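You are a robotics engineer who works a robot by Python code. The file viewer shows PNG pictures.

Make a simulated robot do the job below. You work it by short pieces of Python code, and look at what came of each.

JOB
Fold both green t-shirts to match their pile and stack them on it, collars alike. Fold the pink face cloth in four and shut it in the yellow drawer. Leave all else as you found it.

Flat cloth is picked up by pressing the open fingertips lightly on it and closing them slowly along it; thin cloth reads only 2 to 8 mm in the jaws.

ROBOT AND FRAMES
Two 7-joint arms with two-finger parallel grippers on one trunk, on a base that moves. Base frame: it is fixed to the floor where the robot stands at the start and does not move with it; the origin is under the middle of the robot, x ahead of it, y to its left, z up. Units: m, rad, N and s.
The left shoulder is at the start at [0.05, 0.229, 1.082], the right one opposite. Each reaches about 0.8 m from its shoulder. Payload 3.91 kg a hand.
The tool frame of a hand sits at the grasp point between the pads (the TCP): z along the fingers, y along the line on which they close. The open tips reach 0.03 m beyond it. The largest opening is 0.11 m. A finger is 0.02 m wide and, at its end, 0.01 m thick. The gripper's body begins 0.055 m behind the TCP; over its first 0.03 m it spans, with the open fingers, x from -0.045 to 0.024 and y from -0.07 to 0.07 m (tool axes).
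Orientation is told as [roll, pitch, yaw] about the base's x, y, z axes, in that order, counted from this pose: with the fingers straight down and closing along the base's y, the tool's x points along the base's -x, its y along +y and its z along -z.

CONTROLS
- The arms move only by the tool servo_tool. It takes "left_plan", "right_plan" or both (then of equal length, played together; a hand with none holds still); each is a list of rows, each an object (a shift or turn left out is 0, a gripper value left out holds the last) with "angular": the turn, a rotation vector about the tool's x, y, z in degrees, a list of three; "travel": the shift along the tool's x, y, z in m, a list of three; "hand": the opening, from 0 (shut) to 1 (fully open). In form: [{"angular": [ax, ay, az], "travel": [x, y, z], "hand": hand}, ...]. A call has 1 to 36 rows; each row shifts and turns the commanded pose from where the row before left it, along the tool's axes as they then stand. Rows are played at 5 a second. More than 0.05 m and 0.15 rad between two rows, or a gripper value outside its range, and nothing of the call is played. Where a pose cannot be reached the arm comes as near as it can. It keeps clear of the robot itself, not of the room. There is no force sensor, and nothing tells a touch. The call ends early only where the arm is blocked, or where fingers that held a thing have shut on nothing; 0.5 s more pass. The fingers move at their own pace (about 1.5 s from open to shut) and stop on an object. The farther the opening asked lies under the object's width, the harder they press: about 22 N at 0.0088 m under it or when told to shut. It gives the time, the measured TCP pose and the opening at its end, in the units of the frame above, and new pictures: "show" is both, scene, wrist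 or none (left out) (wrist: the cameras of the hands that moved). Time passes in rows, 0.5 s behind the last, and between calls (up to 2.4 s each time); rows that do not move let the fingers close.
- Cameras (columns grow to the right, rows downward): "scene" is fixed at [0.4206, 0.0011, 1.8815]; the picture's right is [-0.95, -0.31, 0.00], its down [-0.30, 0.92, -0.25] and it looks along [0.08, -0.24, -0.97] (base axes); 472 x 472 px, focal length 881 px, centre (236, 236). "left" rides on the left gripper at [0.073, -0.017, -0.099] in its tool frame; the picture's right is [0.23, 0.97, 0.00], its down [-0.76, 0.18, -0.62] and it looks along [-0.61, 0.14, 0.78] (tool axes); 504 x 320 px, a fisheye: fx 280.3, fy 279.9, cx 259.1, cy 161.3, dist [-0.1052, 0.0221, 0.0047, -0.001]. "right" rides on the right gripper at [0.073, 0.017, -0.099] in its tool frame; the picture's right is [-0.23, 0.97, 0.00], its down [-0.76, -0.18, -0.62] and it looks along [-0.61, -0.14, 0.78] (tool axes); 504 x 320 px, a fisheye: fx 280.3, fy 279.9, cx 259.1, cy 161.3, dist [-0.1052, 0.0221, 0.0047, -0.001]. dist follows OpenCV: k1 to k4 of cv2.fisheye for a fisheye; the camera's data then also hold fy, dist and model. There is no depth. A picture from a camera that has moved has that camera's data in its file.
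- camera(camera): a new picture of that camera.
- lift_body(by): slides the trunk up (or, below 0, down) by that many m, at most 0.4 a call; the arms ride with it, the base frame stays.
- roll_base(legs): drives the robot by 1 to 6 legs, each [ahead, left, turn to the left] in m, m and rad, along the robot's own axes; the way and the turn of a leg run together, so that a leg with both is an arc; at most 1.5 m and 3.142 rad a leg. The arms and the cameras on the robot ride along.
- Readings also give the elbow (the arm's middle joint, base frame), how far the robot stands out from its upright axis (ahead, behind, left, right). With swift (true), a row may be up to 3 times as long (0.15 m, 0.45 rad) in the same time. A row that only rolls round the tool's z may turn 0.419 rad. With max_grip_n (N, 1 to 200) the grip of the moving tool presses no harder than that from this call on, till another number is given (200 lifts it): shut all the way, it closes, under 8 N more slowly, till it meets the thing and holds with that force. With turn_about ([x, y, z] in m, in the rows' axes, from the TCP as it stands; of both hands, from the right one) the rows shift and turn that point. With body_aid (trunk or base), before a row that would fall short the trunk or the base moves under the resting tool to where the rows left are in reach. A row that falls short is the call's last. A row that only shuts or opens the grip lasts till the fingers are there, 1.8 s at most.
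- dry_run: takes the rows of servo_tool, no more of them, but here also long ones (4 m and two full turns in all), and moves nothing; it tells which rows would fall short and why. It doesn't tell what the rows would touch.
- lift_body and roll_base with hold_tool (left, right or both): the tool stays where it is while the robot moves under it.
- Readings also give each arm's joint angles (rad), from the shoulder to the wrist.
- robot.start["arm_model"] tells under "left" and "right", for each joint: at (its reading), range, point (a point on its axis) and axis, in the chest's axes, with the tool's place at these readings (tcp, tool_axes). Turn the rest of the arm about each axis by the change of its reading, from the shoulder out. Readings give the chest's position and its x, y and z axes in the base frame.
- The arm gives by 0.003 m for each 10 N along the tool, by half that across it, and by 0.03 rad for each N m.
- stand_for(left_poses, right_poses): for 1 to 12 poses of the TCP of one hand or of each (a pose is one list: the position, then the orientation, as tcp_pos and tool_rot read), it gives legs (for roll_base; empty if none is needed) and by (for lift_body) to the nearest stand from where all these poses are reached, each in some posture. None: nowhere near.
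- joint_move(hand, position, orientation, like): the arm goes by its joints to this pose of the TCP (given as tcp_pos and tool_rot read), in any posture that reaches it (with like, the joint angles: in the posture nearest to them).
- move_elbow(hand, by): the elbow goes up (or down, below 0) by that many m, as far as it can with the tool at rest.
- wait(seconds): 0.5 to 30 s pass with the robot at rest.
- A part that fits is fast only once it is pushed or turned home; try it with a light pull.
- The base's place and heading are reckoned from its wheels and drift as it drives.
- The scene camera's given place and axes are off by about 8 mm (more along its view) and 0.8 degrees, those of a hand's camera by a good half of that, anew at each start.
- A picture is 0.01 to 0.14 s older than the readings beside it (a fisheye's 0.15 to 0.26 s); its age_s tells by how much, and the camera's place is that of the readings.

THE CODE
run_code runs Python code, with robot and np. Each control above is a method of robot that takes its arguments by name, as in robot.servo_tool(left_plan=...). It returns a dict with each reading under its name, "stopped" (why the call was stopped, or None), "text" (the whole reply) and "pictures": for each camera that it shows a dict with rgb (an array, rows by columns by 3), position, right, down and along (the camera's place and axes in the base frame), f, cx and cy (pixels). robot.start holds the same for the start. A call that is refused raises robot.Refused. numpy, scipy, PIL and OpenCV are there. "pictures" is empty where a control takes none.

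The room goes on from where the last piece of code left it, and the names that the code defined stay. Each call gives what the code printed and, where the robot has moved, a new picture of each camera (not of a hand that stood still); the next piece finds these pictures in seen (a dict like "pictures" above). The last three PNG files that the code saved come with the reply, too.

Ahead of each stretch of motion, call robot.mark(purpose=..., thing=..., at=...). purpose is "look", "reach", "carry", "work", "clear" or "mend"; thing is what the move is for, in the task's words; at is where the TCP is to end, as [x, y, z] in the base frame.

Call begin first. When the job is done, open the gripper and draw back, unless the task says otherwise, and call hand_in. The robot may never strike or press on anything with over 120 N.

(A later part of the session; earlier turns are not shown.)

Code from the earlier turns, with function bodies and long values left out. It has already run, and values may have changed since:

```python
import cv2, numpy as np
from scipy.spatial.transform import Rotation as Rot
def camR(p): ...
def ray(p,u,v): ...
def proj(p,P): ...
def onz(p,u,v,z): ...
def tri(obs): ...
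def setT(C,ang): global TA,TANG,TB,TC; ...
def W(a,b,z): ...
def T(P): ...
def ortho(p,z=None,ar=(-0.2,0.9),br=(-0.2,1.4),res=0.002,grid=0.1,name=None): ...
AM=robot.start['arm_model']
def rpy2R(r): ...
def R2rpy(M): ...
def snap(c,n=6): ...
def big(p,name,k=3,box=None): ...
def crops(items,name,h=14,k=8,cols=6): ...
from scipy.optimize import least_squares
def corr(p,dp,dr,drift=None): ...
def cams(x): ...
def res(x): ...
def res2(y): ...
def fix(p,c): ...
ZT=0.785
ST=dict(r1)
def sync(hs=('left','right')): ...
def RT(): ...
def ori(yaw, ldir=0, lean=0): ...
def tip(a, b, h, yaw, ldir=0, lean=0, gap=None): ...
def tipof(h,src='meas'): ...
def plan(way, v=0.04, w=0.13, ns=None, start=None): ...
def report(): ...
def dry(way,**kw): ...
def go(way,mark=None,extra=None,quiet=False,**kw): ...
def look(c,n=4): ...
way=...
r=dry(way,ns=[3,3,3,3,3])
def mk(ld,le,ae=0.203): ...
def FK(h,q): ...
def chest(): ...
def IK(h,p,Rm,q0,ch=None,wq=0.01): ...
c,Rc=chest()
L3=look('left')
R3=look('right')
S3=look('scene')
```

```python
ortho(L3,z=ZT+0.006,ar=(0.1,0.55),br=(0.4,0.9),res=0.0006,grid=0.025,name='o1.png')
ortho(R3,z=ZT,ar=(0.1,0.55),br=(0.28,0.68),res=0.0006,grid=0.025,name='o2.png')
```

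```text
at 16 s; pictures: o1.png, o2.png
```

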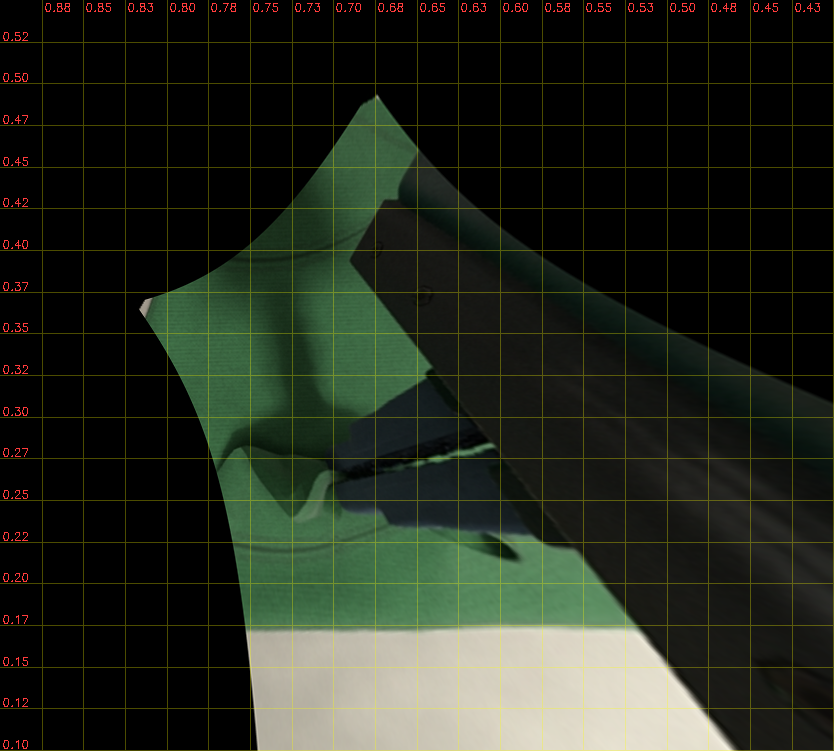

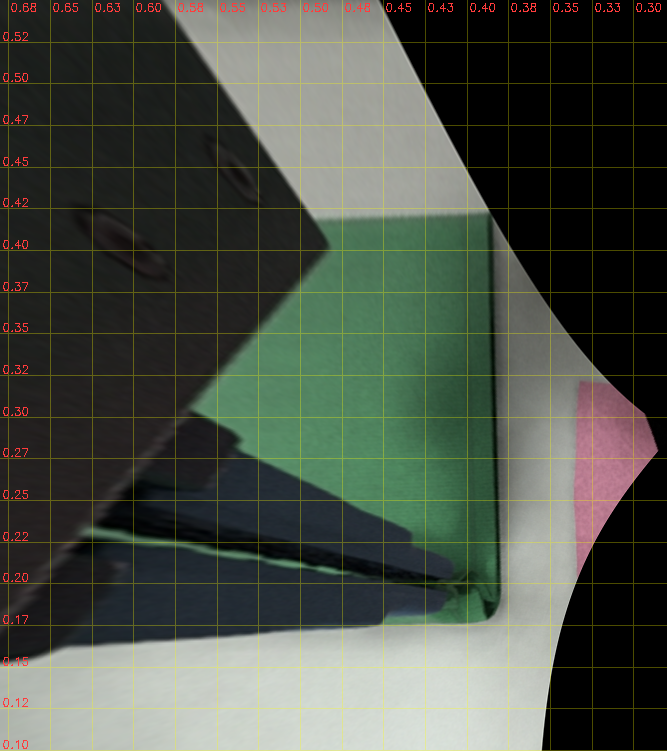

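```python
way={'left':[tip(0.304,0.705,0.030,-90,180,22,gap=0.06)],'right':[tip(0.232,0.402,0.022,90,120,18,gap=0.06)]}
r=dry(way,ns=[6])
if 'every row' in r['text']:
    go(way,ns=[6],mark=('clear','near side of the green t-shirt'))
    L3=look('left');R3=look('right');S3=look('scene')
    big(R3,'o1.png',2);big(L3,'o2.png',2)
    ortho(S3,z=ZT,ar=(0.0,0.35),br=(0.28,0.68),res=0.0005,grid=0.025,name='o3.png')
```

```text
6 rows: every row is in reach
6 rows
left tip [0.304  0.7052 0.0304] cmd [0.304 0.705 0.03 ] roterr 0.005 gap 0.0605 q [1.546, 0.278, -1.77, 0.897, 1.895, -1.71, -0.969] elb [0.13 0.86 1.07]
right tip [0.2315 0.4016 0.0218] cmd [0.232 0.402 0.022] roterr 0.004 gap 0.0599 q [-1.122, 2.569, 0.693, 1.67, 2.342, -0.899, -0.995] elb [0.08 0.18 1.18]
t 17.3 stopped None base [-0.22    0.5575] 0.4 chest z 1.0812
at 17 s; pictures: scene, right, left, o1.png, o2.png, o3.png
```

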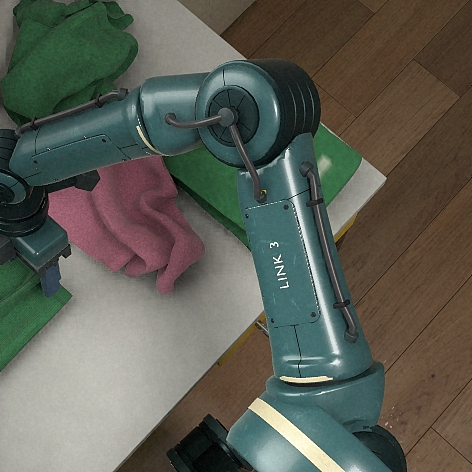

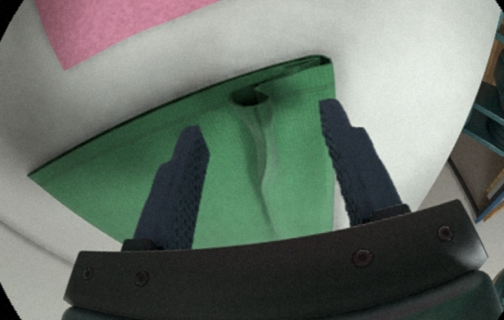

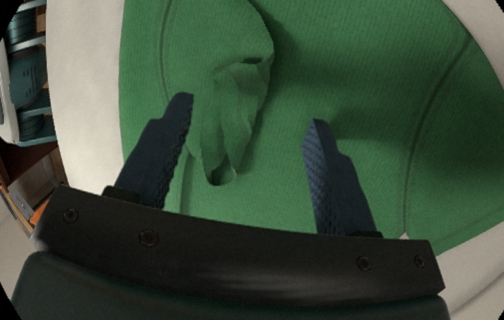

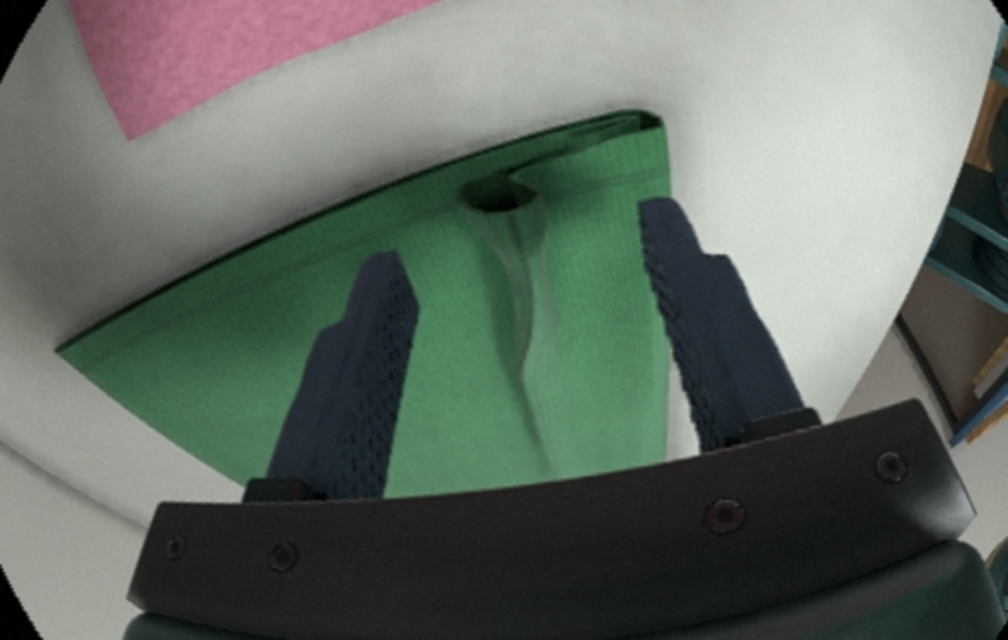

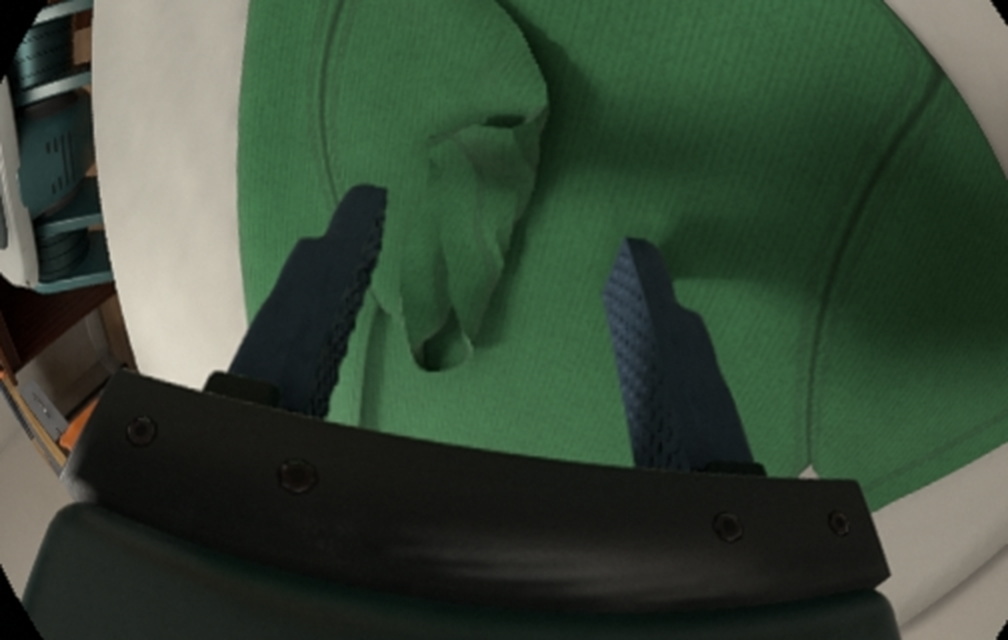

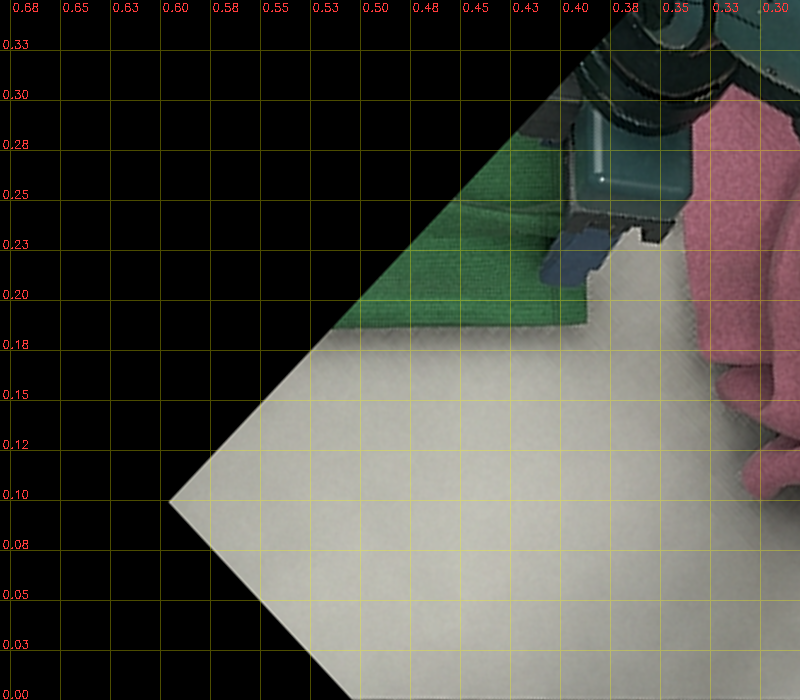

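```python
ortho(L3,z=ZT+0.008,ar=(0.15,0.53),br=(0.55,0.85),res=0.0004,grid=0.025,name='o1.png')
ortho(R3,z=ZT+0.002,ar=(0.15,0.45),br=(0.33,0.63),res=0.0004,grid=0.025,name='o2.png')
big(L3,'o3.png',7,(170,20,310,210))
```

```text
at 17 s; pictures: o1.png, o2.png, o3.png
```

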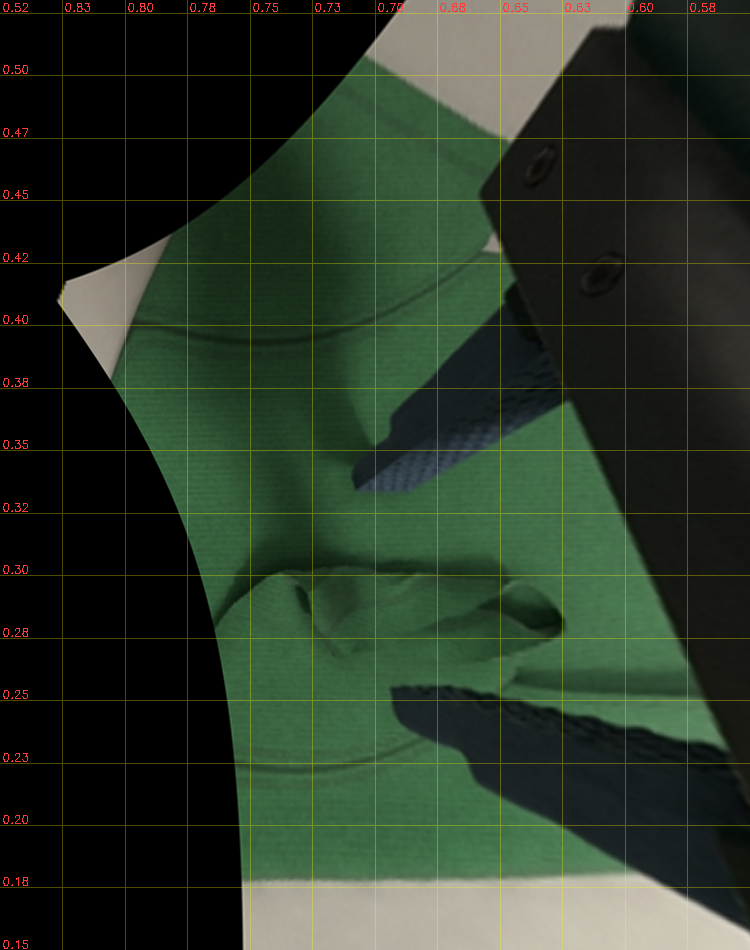

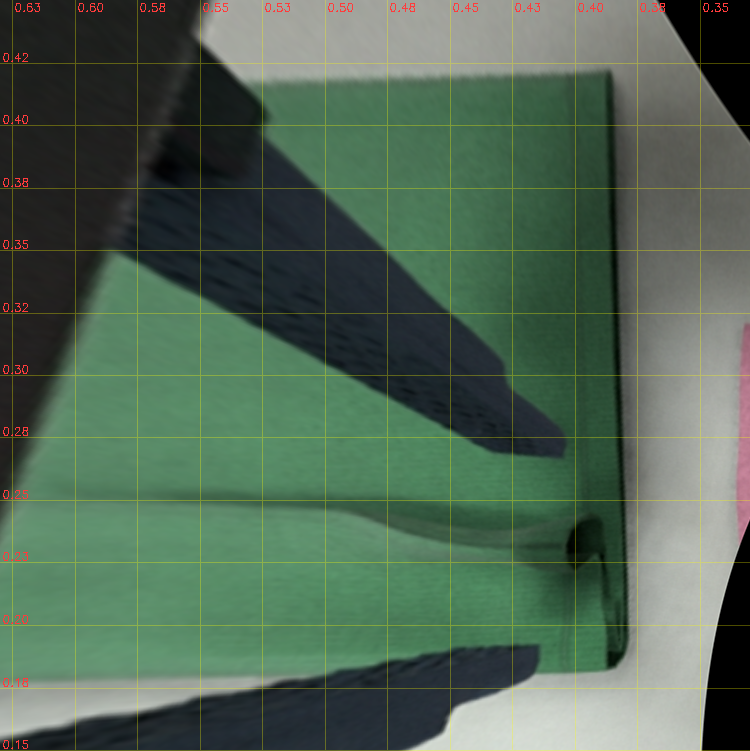

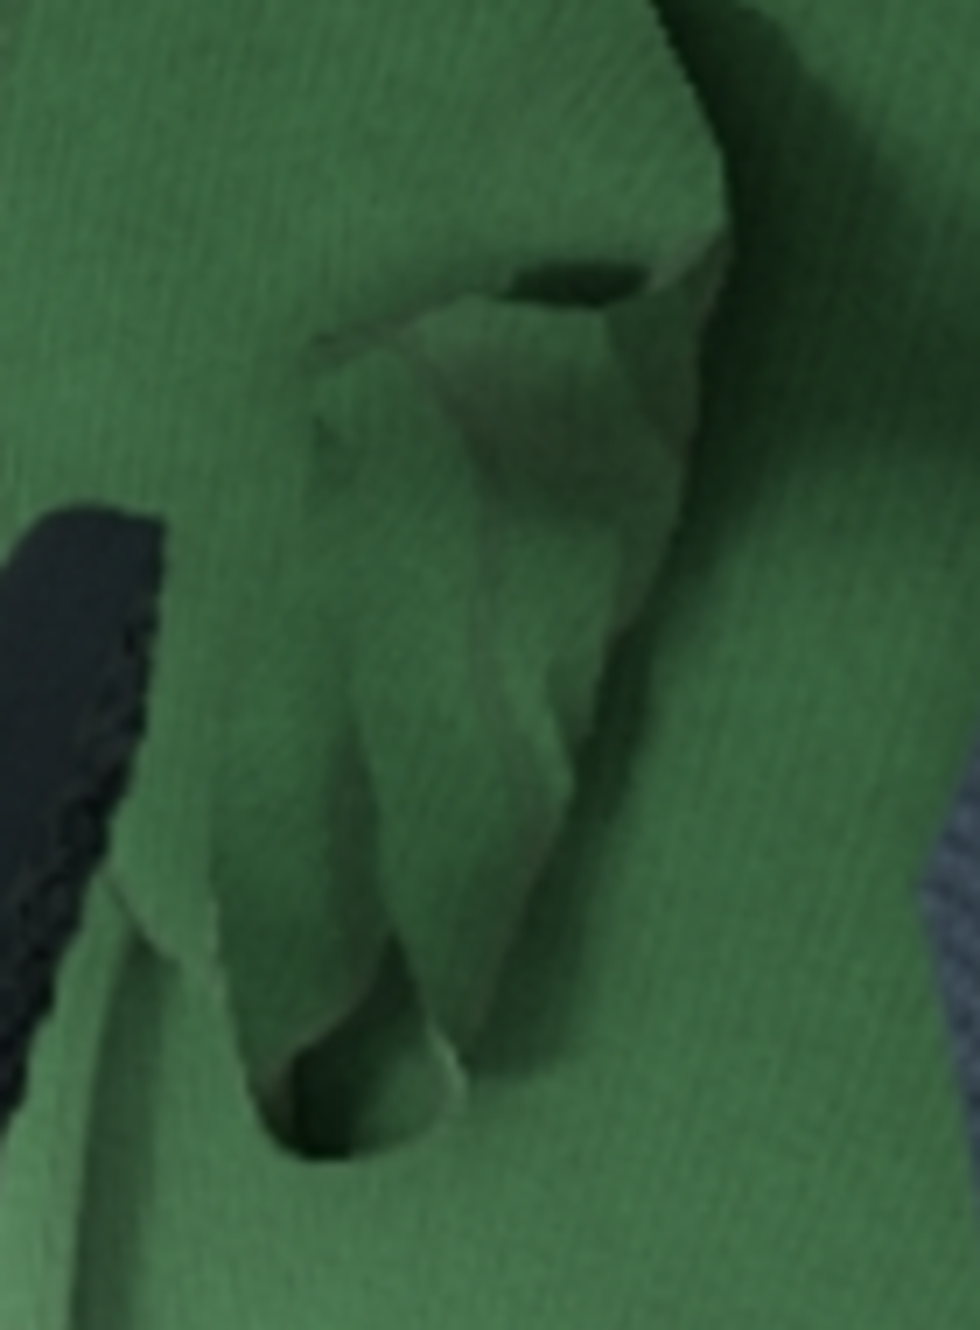

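```python
way={'left':[tip(0.288,0.712,0.011,-90,180,3),tip(0.32,0.712,0.008,-90,0,2),tip(0.365,0.712,0.008,-90,0,6),tip(0.385,0.712,0.035,-90,0,8)],
'right':[tip(0.240,0.404,0.012,90,80,18),tip(0.262,0.404,0.014,90,60,22),tip(0.290,0.404,0.016,90,50,27),tip(0.300,0.404,0.05,90,50,27)]}
r=dry(way,ns=[4,3,4,2])
if 'every row' in r['text']:
    go(way,ns=[4,3,4,2],mark=('work','smooth the folded sleeve and hem corner'))
    L3=look('left');R3=look('right');S3=look('scene')
    ortho(L3,z=ZT+0.004,ar=(0.15,0.55),br=(0.55,0.85),res=0.0005,grid=0.025,name='o1.png')
    ortho(R3,z=ZT+0.0,ar=(0.15,0.55),br=(0.33,0.63),res=0.0005,grid=0.025,name='o2.png')
```

```text
13 rows: every row is in reach
13 rows
left tip [0.3848 0.7126 0.0363] cmd [0.385 0.712 0.035] roterr 0.001 gap 0.0605 q [1.609, 0.405, -1.789, 1.154, 1.588, -1.293, -0.822] elb [0.12 0.89 1.09]
right tip [0.2994 0.4038 0.0505] cmd [0.3   0.404 0.05 ] roterr 0.003 gap 0.0599 q [-1.044, 2.47, 0.677, 1.813, 1.913, -0.51, -0.719] elb [0.06 0.15 1.19]
t 20.3 stopped None base [-0.22    0.5575] 0.4 chest z 1.0813
at 20 s; pictures: scene, right, left, o1.png, o2.png
```

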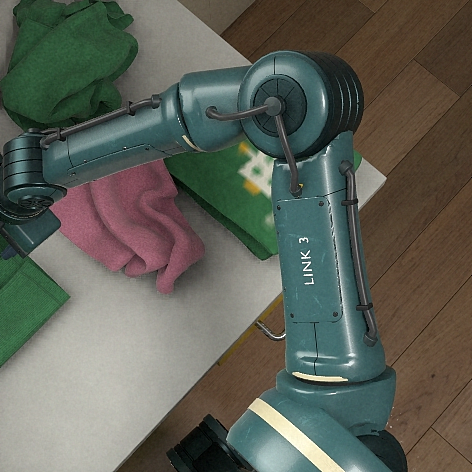

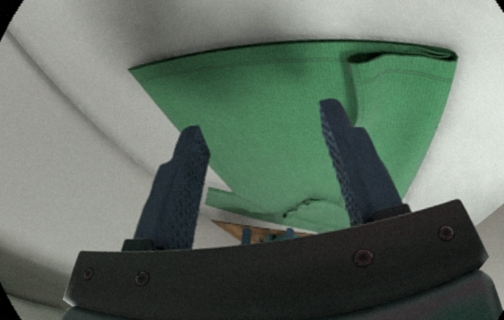

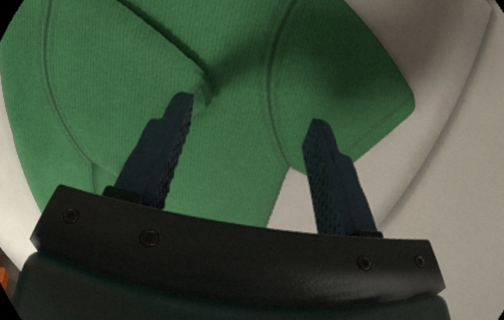

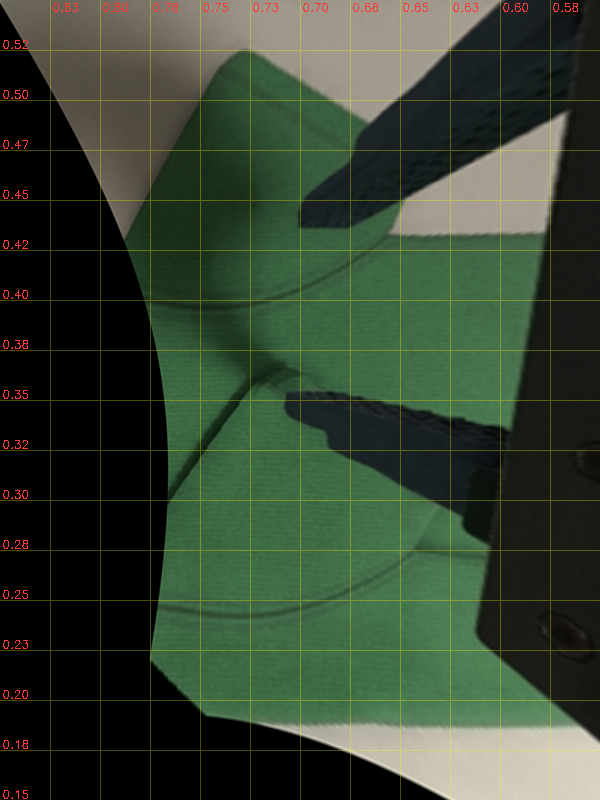

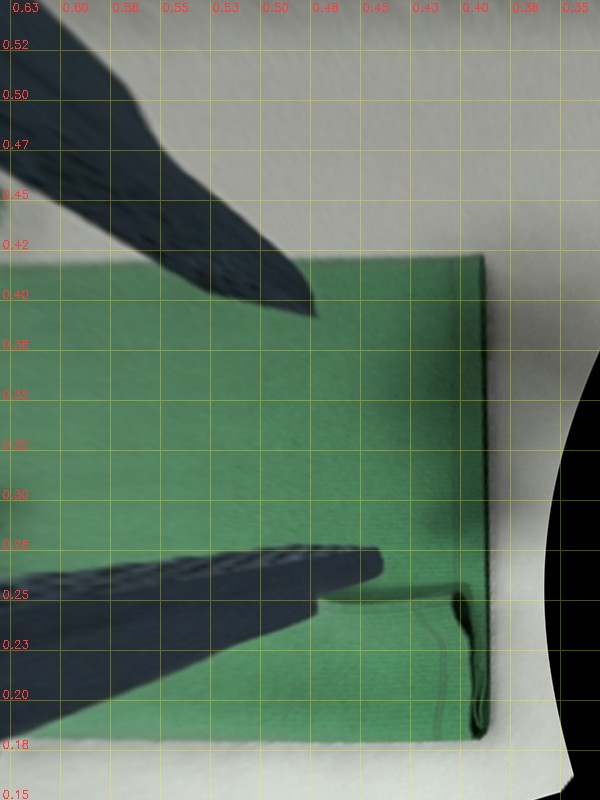

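```python
def pl(t): return [float(x) for x in list(t[0])+list(R2rpy(t[1]))]
for aL,aR in [(0.485,0.40),(0.485,0.45),(0.45,0.45),(0.5,0.48)]:
    print(aL,aR,robot.stand_for(left_poses=[pl(tip(aL,0.712,0,-90))],right_poses=[pl(tip(aR,0.405,0,90))])['text'].replace('\n',' '))
def chest_at(a,b,hd=0,z=1.082): return (W(a,b,z),Rot.from_rotvec([0,0,TANG+np.radians(hd)]).as_matrix())
qL=np.array(ST['left_joint angles']);qRg=np.array([1.5,0.5,1.6,1.2,-1.6,-1.4,0.8])
print(FK('right',qRg)[0],FK('left',[1.5,0.5,-1.6,1.2,1.6,-1.4,-0.8])[0]);print(FK('right',qRg)[1],FK('left',[1.5,0.5,-1.6,1.2,1.6,-1.4,-0.8])[1])
print(AM['right']['axis'])
```

```text
0.485 0.4 legs: None by: None
0.485 0.45 legs: None by: None
0.45 0.45 legs: None by: None
0.5 0.48 legs: None by: None
[ 0.2722 -0.7217 -0.2127] [ 0.5772  0.162  -0.2344]
[[ 0.7879  0.6065 -0.1066]
 [ 0.5921 -0.7937 -0.1396]
 [-0.1692  0.0469 -0.9845]] [[-0.0751  0.9968  0.0274]
 [ 0.9913  0.0776 -0.1061]
 [-0.1079  0.0192 -0.994 ]]
[[0.0, -1.0, 0.0], [-0.9982, 0.0, -0.0596], [-0.0181, -0.9526, 0.3038], [-0.1307, 0.3035, 0.9438], [0.7498, 0.6531, -0.1061], [0.6566, -0.7542, -0.0017], [-0.0082, -0.0049, -1.0]]
at 20 s; pictures: scene
```

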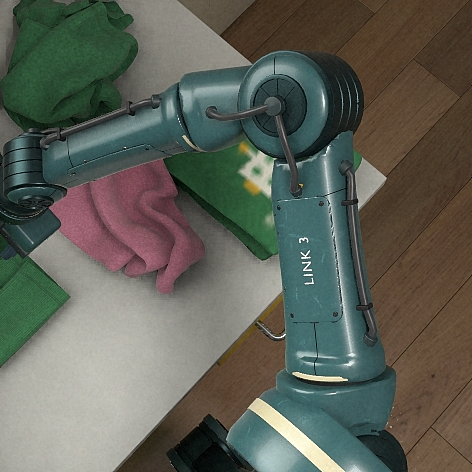

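```python
def base_now():
    c=ST['robot x, y, heading'];return np.array(c[:2]),c[2]
def roll(a,b,hd,mark=None,hold=None):
    p,h0=base_now();th=TANG+np.radians(hd)-h0;d=Rot.from_rotvec([0,0,-h0]).as_matrix()[:2,:2]@(W(a,b,0)[:2]-p)
    if abs(th)>1e-4: d=np.linalg.solve(np.array([[np.sin(th),-(1-np.cos(th))],[1-np.cos(th),np.sin(th)]])/th,d)
    if mark: robot.mark(purpose=mark[0],thing=mark[1],at=[float(x) for x in mark[2]])
    r=robot.roll_base(legs=[[float(d[0]),float(d[1]),float(th)]],**({'hold_tool':hold} if hold else {}));ST.update(r);sync();
    if r['stopped']: print(r['text'])
    report()
way={'left':[tip(0.42,0.78,0.10,-82,0,3,gap=0.035)],'right':[tip(0.29,0.44,0.17,90,50,10,gap=0.035)]}
r=dry(way)
if 'every row' in r['text']:
    go(way,mark=('reach','far sleeve and hem corner of the green t-shirt'))
    roll(-0.18,0.5575,-8)
    t=tip(0.385,0.405,0.15,90);print(IK('right',t[0],t[1],[1.5,0.5,-1.6,1.2,1.6,-1.4,-0.8]))
```

```text
4 rows: every row is in reach
4 rows
left tip [0.4196 0.7795 0.1011] cmd [0.42 0.78 0.1 ] roterr 0.002 gap 0.0351 q [1.67, 0.353, -1.728, 0.77, 1.702, -1.503, -1.028] elb [0.12 0.88 1.11]
right tip [0.2892 0.4398 0.1703] cmd [0.29 0.44 0.17] roterr 0.006 gap 0.0346 q [-1.11, 2.557, 1.213, 1.618, 1.936, -1.292, -0.613] elb [0.08 0.18 1.19]
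t 21.7 stopped None base [-0.22    0.5575] 0.4 chest z 1.0819
left tip [0.4864 0.6831 0.1011] cmd [0.4864 0.6831 0.1011] roterr 0.000 gap 0.0351 q [1.67, 0.353, -1.728, 0.771, 1.702, -1.503, -1.026] elb [0.21 0.83 1.11]
right tip [0.3072 0.3661 0.1699] cmd [0.3072 0.3661 0.1699] roterr 0.000 gap 0.0346 q [-1.11, 2.557, 1.211, 1.62, 1.936, -1.29, -0.614] elb [0.06 0.14 1.19]
t 23.0 stopped None base [-0.1809  0.5599] -7.9 chest z 1.0817
(array([ 1.707 ,  0.1955, -1.5679,  0.9739,  1.6648, -1.6701, -0.9298]), np.float64(3.713950587787795e-06), np.float64(2.3565281805808448e-05))
at 23 s; pictures: scene, right, left
```

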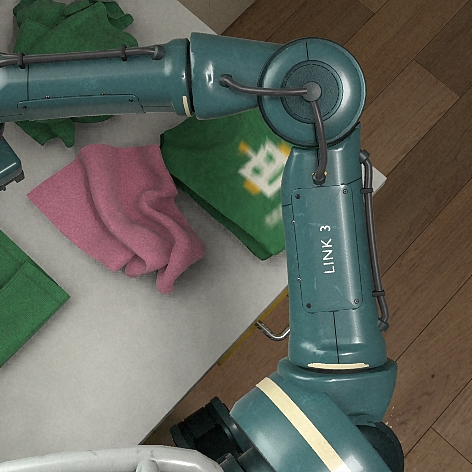

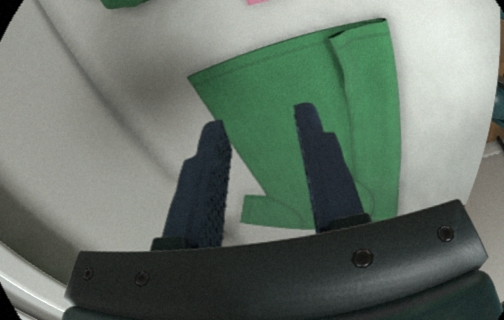

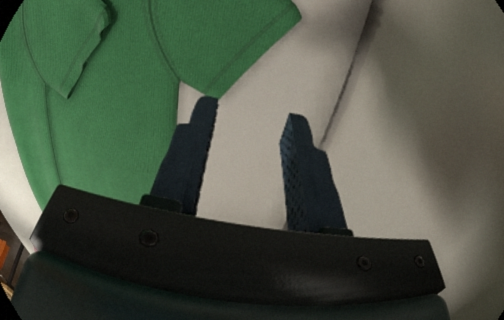

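```python
L3=look('left');R3=look('right')
ortho(L3,z=ZT+0.002,ar=(0.1,0.65),br=(0.35,0.85),res=0.0007,grid=0.025,name='o1.png')
ortho(R3,z=ZT-0.002,ar=(0.1,0.65),br=(0.3,0.85),res=0.0007,grid=0.025,name='o2.png')
t=tip(0.36,0.405,0.15,90);q1=IK('right',t[0],t[1],[1.5,0.5,-1.6,1.2,1.6,-1.4,-0.8])[0];q0=np.array(ST['right_joint angles']);c,Rc=chest()
for s in np.linspace(0,1,9):
    p,Rm,pts=FK('right',q0+(q1-q0)*s);print(T(c+Rc@p).round(2),T(c+Rc@pts[3]).round(2))
```

```text
[0.3  0.36 0.98] [0.06 0.14 1.19]
[0.29 0.16 1.05] [-0.04  0.08  1.23]
[0.22 0.01 1.05] [-0.13  0.04  1.2 ]
[ 0.16 -0.06  0.99] [-0.18  0.02  1.12]
[ 0.16 -0.03  0.89] [-0.17  0.02  1.04]
[0.23 0.07 0.84] [-0.1   0.04  0.98]
[0.3  0.21 0.85] [-0.01  0.08  0.98]
[0.34 0.33 0.9 ] [0.08 0.14 1.03]
[0.36 0.41 0.96] [0.13 0.22 1.12]
at 23 s; pictures: o1.png, o2.png
```

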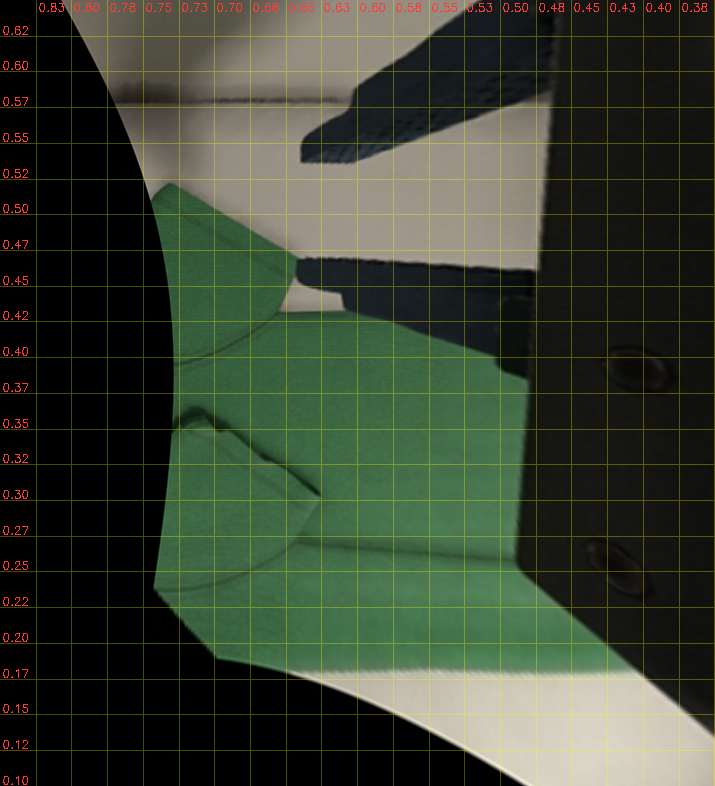

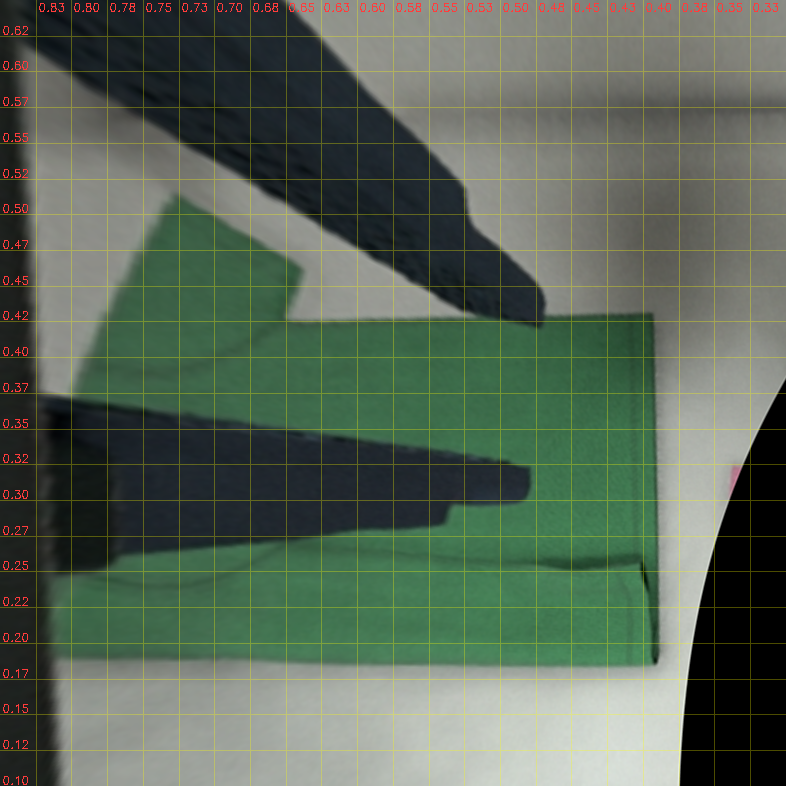

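```python
def jm(h,t,like,mark=None):
    if mark: robot.mark(purpose=mark[0],thing=mark[1],at=[float(x) for x in t[0]])
    try:
        r=robot.joint_move(hand=h,position=[float(x) for x in t[0]],orientation=[float(x) for x in R2rpy(t[1])],like=[float(x) for x in like])
    except robot.Refused as e:
        print('refused',e);return False
    ST.update(r);sync([h]);report();return True
t=tip(0.30,0.39,0.17,90);q1=IK('right',t[0],t[1],[1.5,0.6,-1.6,1.4,1.6,-1.4,-0.8])[0];print(q1)
jm('right',t,q1,('reach','far hem corner of the green t-shirt'))
```

```text
[ 1.7556  0.4552 -1.5409  1.488   1.7277 -1.6947 -0.6682]
left tip [0.4867 0.6831 0.101 ] cmd [0.4864 0.6831 0.1011] roterr 0.000 gap 0.0351 q [1.669, 0.353, -1.728, 0.771, 1.7, -1.501, -1.026] elb [0.21 0.82 1.11]
right tip [0.3    0.3897 0.1701] cmd [0.3    0.3897 0.1701] roterr 0.000 gap 0.0346 q [1.714, 0.456, -1.485, 1.487, 1.691, -1.73, -0.665] elb [0.1  0.17 1.12]
t 29.0 stopped None base [-0.1806  0.5598] -8.0 chest z 1.0824
at 29 s; pictures: scene, right
```

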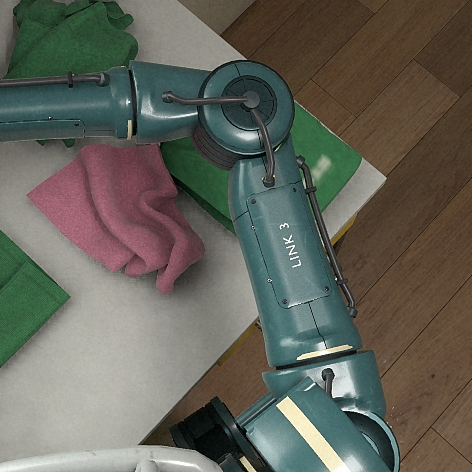

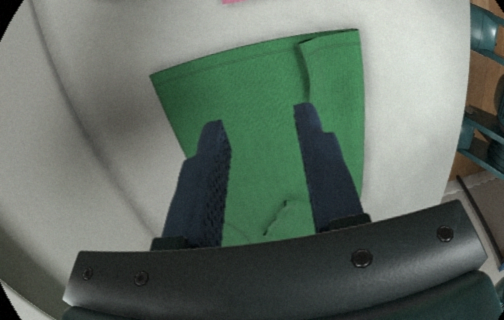

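```python
R3=look('right');print(T(onz(R3,149.5,75,ZT)),T(onz(R3,358,29,ZT)))
way={'left':[tip(0.490,0.715,0.03,-90,gap=0.035)],'right':[tip(0.403,0.408,0.03,90,gap=0.035)]}
r=dry(way,v=0.03)
if 'every row' in r['text']:
    go(way,v=0.03,mark=('reach','far sleeve and hem corner of the green t-shirt'))
    L4=look('left');R4=look('right')
    ortho(L4,z=ZT+0.002,ar=(0.3,0.6),br=(0.55,0.85),res=0.0005,grid=0.025,name='o1.png')
    ortho(R4,z=ZT-0.0,ar=(0.15,0.5),br=(0.33,0.63),res=0.0005,grid=0.025,name='o2.png')
```

```text
[0.434  0.3877 0.785 ] [0.1871 0.3879 0.785 ]
6 rows: every row is in reach
6 rows
left tip [0.4894 0.7158 0.0298] cmd [0.49  0.715 0.03 ] roterr 0.002 gap 0.0351 q [1.546, 0.346, -1.742, 0.644, 1.702, -1.442, -1.138] elb [0.21 0.82 1.07]
right tip [0.4032 0.4078 0.0307] cmd [0.403 0.408 0.03 ] roterr 0.001 gap 0.0346 q [1.508, 0.131, -1.618, 0.846, 1.56, -1.487, -0.998] elb [0.14 0.26 1.06]
t 31.2 stopped None base [-0.1806  0.5598] -8.0 chest z 1.0811
at 31 s; pictures: scene, right, left, o1.png, o2.png
```

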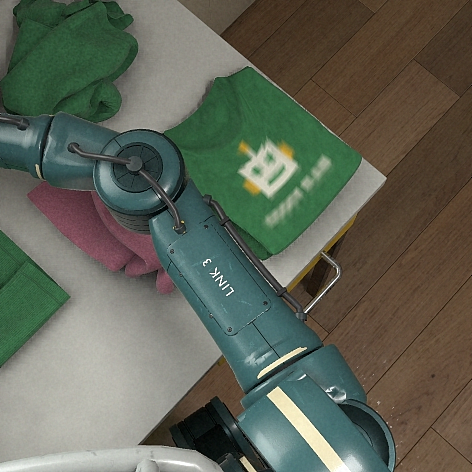

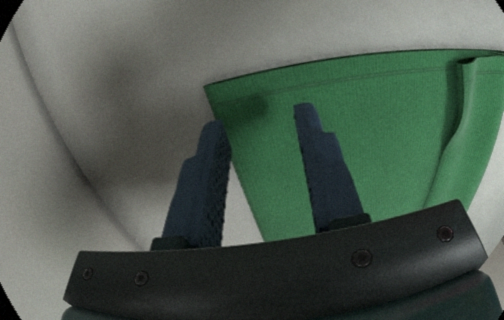

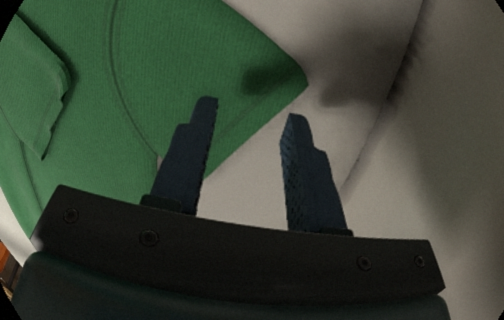

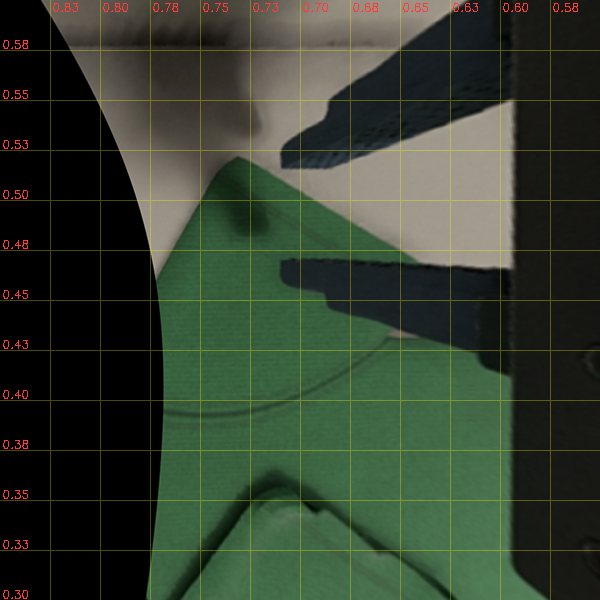

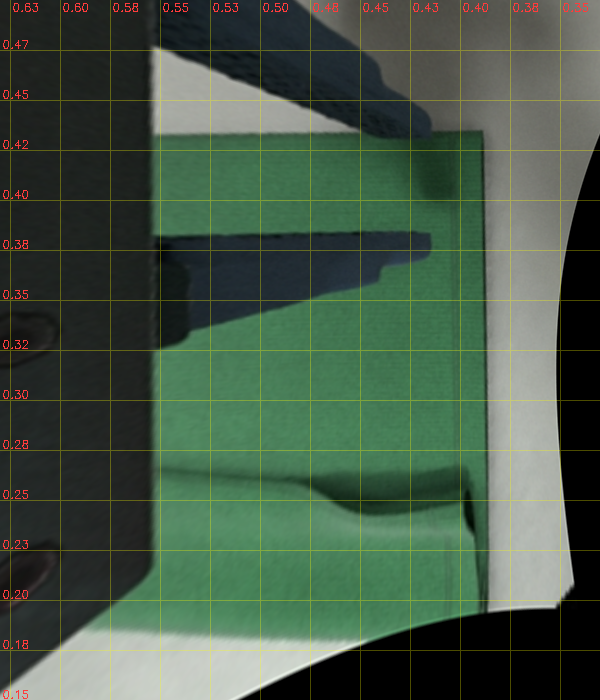

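```python
way={'left':[tip(0.490,0.718,0.008,-90),tip(0.490,0.718,-0.003,-90),(None,None,None),tip(0.478,0.718,-0.003,-90,gap=0),(None,None,0)],
'right':[tip(0.4105,0.404,0.008,90),tip(0.4105,0.404,-0.004,90),(None,None,None),tip(0.3985,0.404,-0.004,90,gap=0),(None,None,0)]}
go(way,ns=[2,3,1,7,2])
L4=look('left');R4=look('right')
ortho(L4,z=ZT+0.002,ar=(0.3,0.6),br=(0.55,0.85),res=0.0005,grid=0.025,name='o1.png')
ortho(R4,z=ZT-0.0,ar=(0.15,0.5),br=(0.33,0.63),res=0.0005,grid=0.025,name='o2.png')
```

```text
15 rows
left tip [0.4786 0.7178 0.0012] cmd [ 0.478  0.718 -0.003] roterr 0.006 gap 0.0054 q [1.499, 0.393, -1.735, 0.737, 1.665, -1.391, -1.084] elb [0.21 0.84 1.06]
right tip [ 0.3996  0.4037 -0.0032] cmd [ 0.3985  0.404  -0.004 ] roterr 0.006 gap 0.0 q [1.447, 0.141, -1.623, 0.853, 1.522, -1.435, -0.998] elb [0.14 0.26 1.04]
t 39.8 stopped None base [-0.1806  0.5598] -8.0 chest z 1.0812
at 40 s; pictures: scene, right, left, o1.png, o2.png
```

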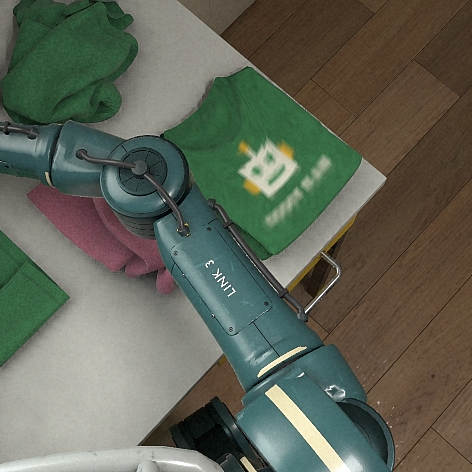

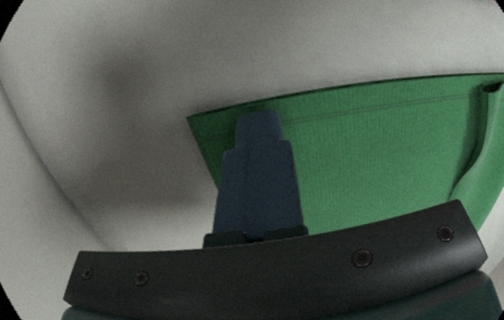

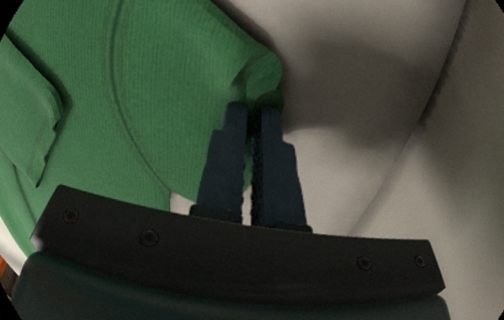

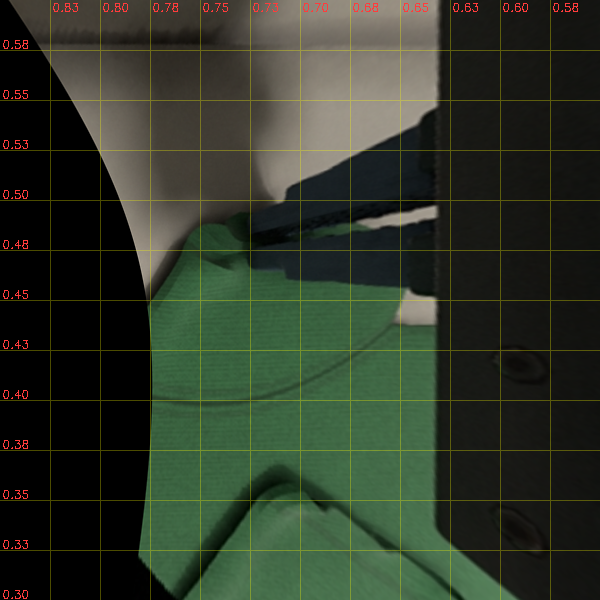

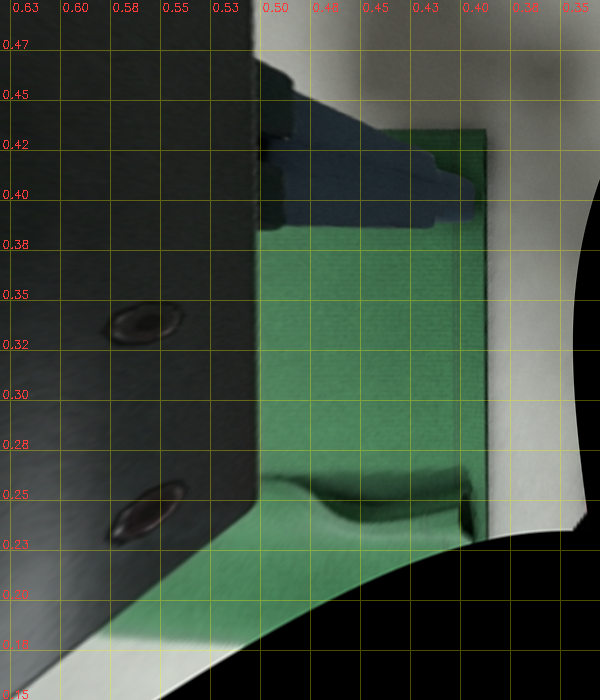

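```python
way={'right':[tip(0.4105,0.404,0.0,90,gap=0.035),(None,None,None),tip(0.4105,0.404,-0.0085,90),(None,None,None),tip(0.3985,0.404,-0.0085,90,gap=0),(None,None,0)]}
go(way,ns=[3,1,2,1,7,2],mark=('mend','far hem corner of the green t-shirt'))
R4=look('right')
ortho(R4,z=ZT-0.002,ar=(0.15,0.5),br=(0.33,0.63),res=0.0005,grid=0.025,name='o2.png')
```

```text
16 rows
left tip [0.4786 0.7179 0.0012] cmd [ 0.478  0.718 -0.003] roterr 0.006 gap 0.0054 q [1.499, 0.393, -1.735, 0.737, 1.665, -1.391, -1.084] elb [0.21 0.84 1.06]
right tip [ 0.3996  0.4037 -0.0075] cmd [ 0.3985  0.404  -0.0085] roterr 0.007 gap 0.0059 q [1.436, 0.138, -1.616, 0.846, 1.508, -1.433, -1.0] elb [0.14 0.26 1.04]
t 48.6 stopped None base [-0.1806  0.5598] -8.0 chest z 1.0811
at 49 s; pictures: scene, right, o2.png
```

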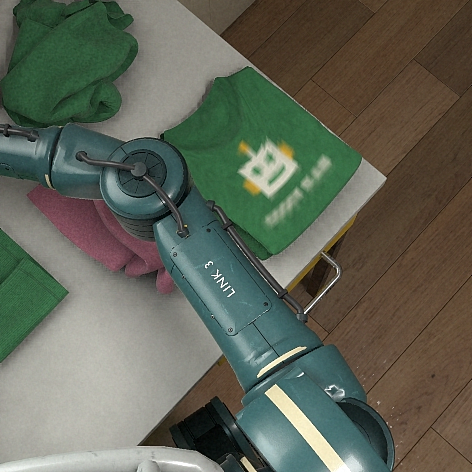

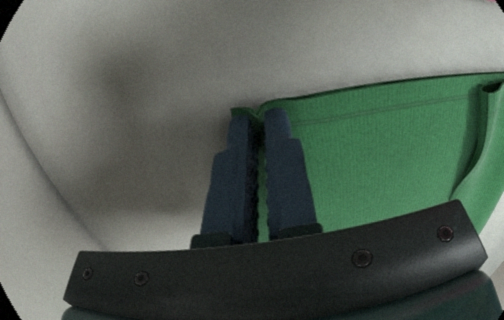

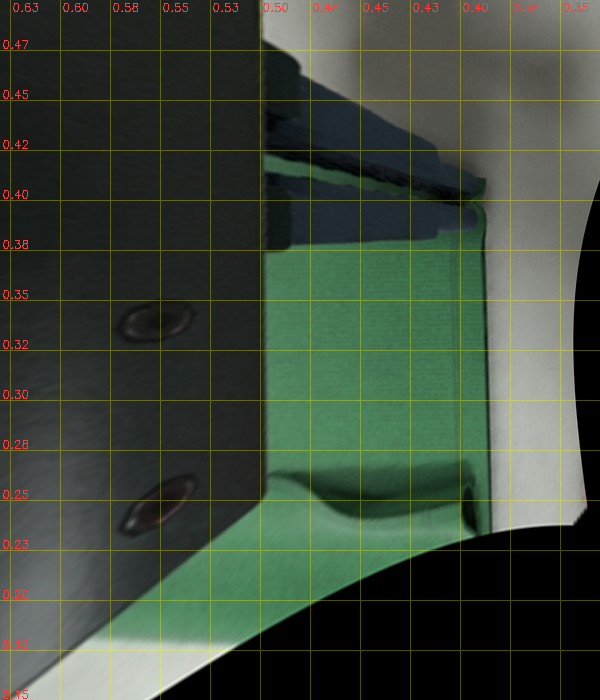

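```python
DZ={'left':0.0,'right':-0.007}
def tL(a,b,h,*x,**k): return tip(a,b,h+DZ['left'],*x,**k)
def tR(a,b,h,*x,**k): return tip(a,b,h+DZ['right'],*x,**k)
way={'left':[tL(0.466,0.718,0.04,-90,0,4),tL(0.425,0.718,0.078,-90,0,10),tL(0.365,0.718,0.090,-90,0,16),tL(0.305,0.718,0.066,-90,0,21),tL(0.266,0.718,0.028,-90,0,25)],
'right':[tR(0.395,0.404,0.014,90,0,4),tR(0.385,0.403,0.027,90,0,10),tR(0.367,0.402,0.033,90,0,16),tR(0.348,0.401,0.029,90,0,21),tR(0.335,0.400,0.018,90,0,25)]}
r=dry(way,ns=[3]*5)
if 'every row' in r['text']:
    go(way,ns=[3]*5,mark=('work','fold the far side of the green t-shirt'))
    L4=look('left');R4=look('right')
    ortho(L4,z=ZT+0.008,ar=(0.13,0.45),br=(0.5,0.85),res=0.0005,grid=0.025,name='o1.png')
    ortho(R4,z=ZT+0.004,ar=(0.13,0.45),br=(0.33,0.68),res=0.0005,grid=0.025,name='o2.png')
```

```text
15 rows: every row is in reach
15 rows
left tip [0.2651 0.7181 0.0281] cmd [0.266 0.718 0.028] roterr 0.005 gap 0.0046 q [1.641, 1.012, -1.92, 2.302, 0.956, -1.3, -0.01] elb [0.12 1.   1.09]
right tip [0.3352 0.4004 0.0106] cmd [0.335 0.4   0.011] roterr 0.004 gap 0.0041 q [1.463, 0.539, -1.71, 1.759, 1.028, -1.215, -0.37] elb [0.09 0.15 1.05]
t 52.3 stopped None base [-0.1806  0.5598] -8.0 chest z 1.0818
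at 53 s; pictures: scene, right, left, o1.png, o2.png
```

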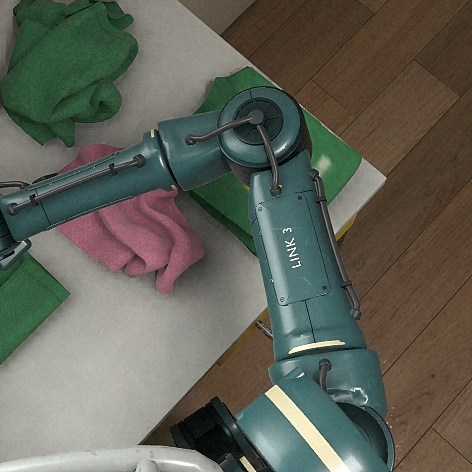

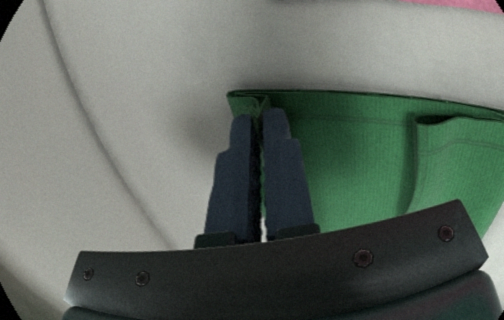

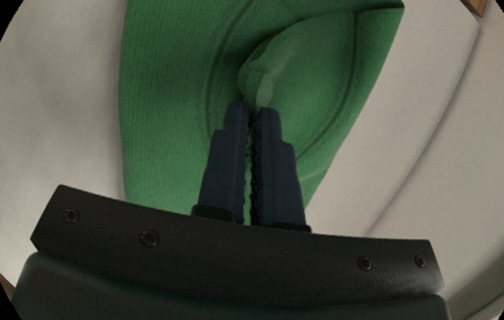

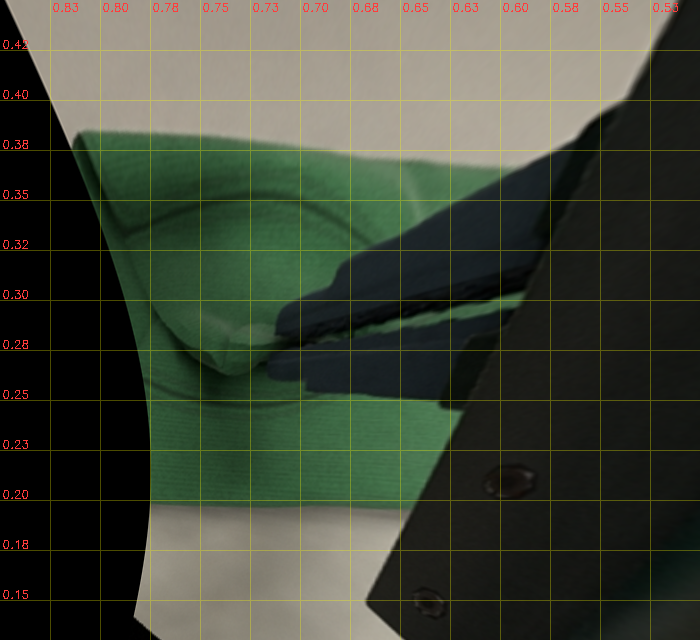

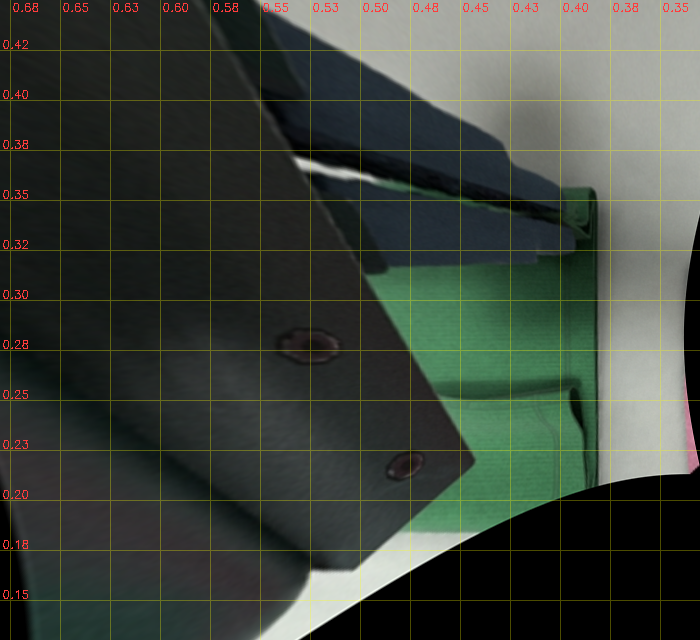

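```python
way={'left':[tL(0.250,0.712,0.024,-90,0,20),tL(0.222,0.712,0.024,-90,0,6,gap=0.06),tL(0.205,0.712,0.017,-90,0,0),tL(0.178,0.712,0.018,-90,180,0),tL(0.175,0.715,0.06,-90,180,0)],
'right':[tR(0.335,0.400,0.016,90,0,20),tR(0.308,0.402,0.016,90,0,6,gap=0.06),tR(0.290,0.404,0.011,90,0,0),tR(0.262,0.404,0.012,90,0,0),tR(0.258,0.408,0.06,90,0,0)]}
ns=[2,6,2,3,2]
r=dry(way,ns=ns)
if 'every row' in r['text']:
    go(way,ns=ns,mark=('work','lay the far sleeve and hem corner flat'))
    L4=look('left');R4=look('right')
    ortho(L4,z=ZT+0.008,ar=(0.13,0.45),br=(0.5,0.88),res=0.0005,grid=0.025,name='o1.png')
    ortho(R4,z=ZT+0.004,ar=(0.13,0.45),br=(0.33,0.68),res=0.0005,grid=0.025,name='o2.png')
```

```text
15 rows: every row is in reach
15 rows
left tip [0.1741 0.7158 0.0603] cmd [0.175 0.715 0.06 ] roterr 0.003 gap 0.0597 q [1.747, 1.025, -1.829, 2.325, 1.564, -1.431, -0.14] elb [0.11 1.01 1.11]
right tip [0.2588 0.4079 0.0525] cmd [0.258 0.408 0.053] roterr 0.003 gap 0.0594 q [1.552, 0.508, -1.621, 1.719, 1.541, -1.513, -0.499] elb [0.1  0.15 1.08]
t 56.5 stopped None base [-0.1806  0.5598] -8.0 chest z 1.0814
at 56 s; pictures: scene, right, left, o1.png, o2.png
```

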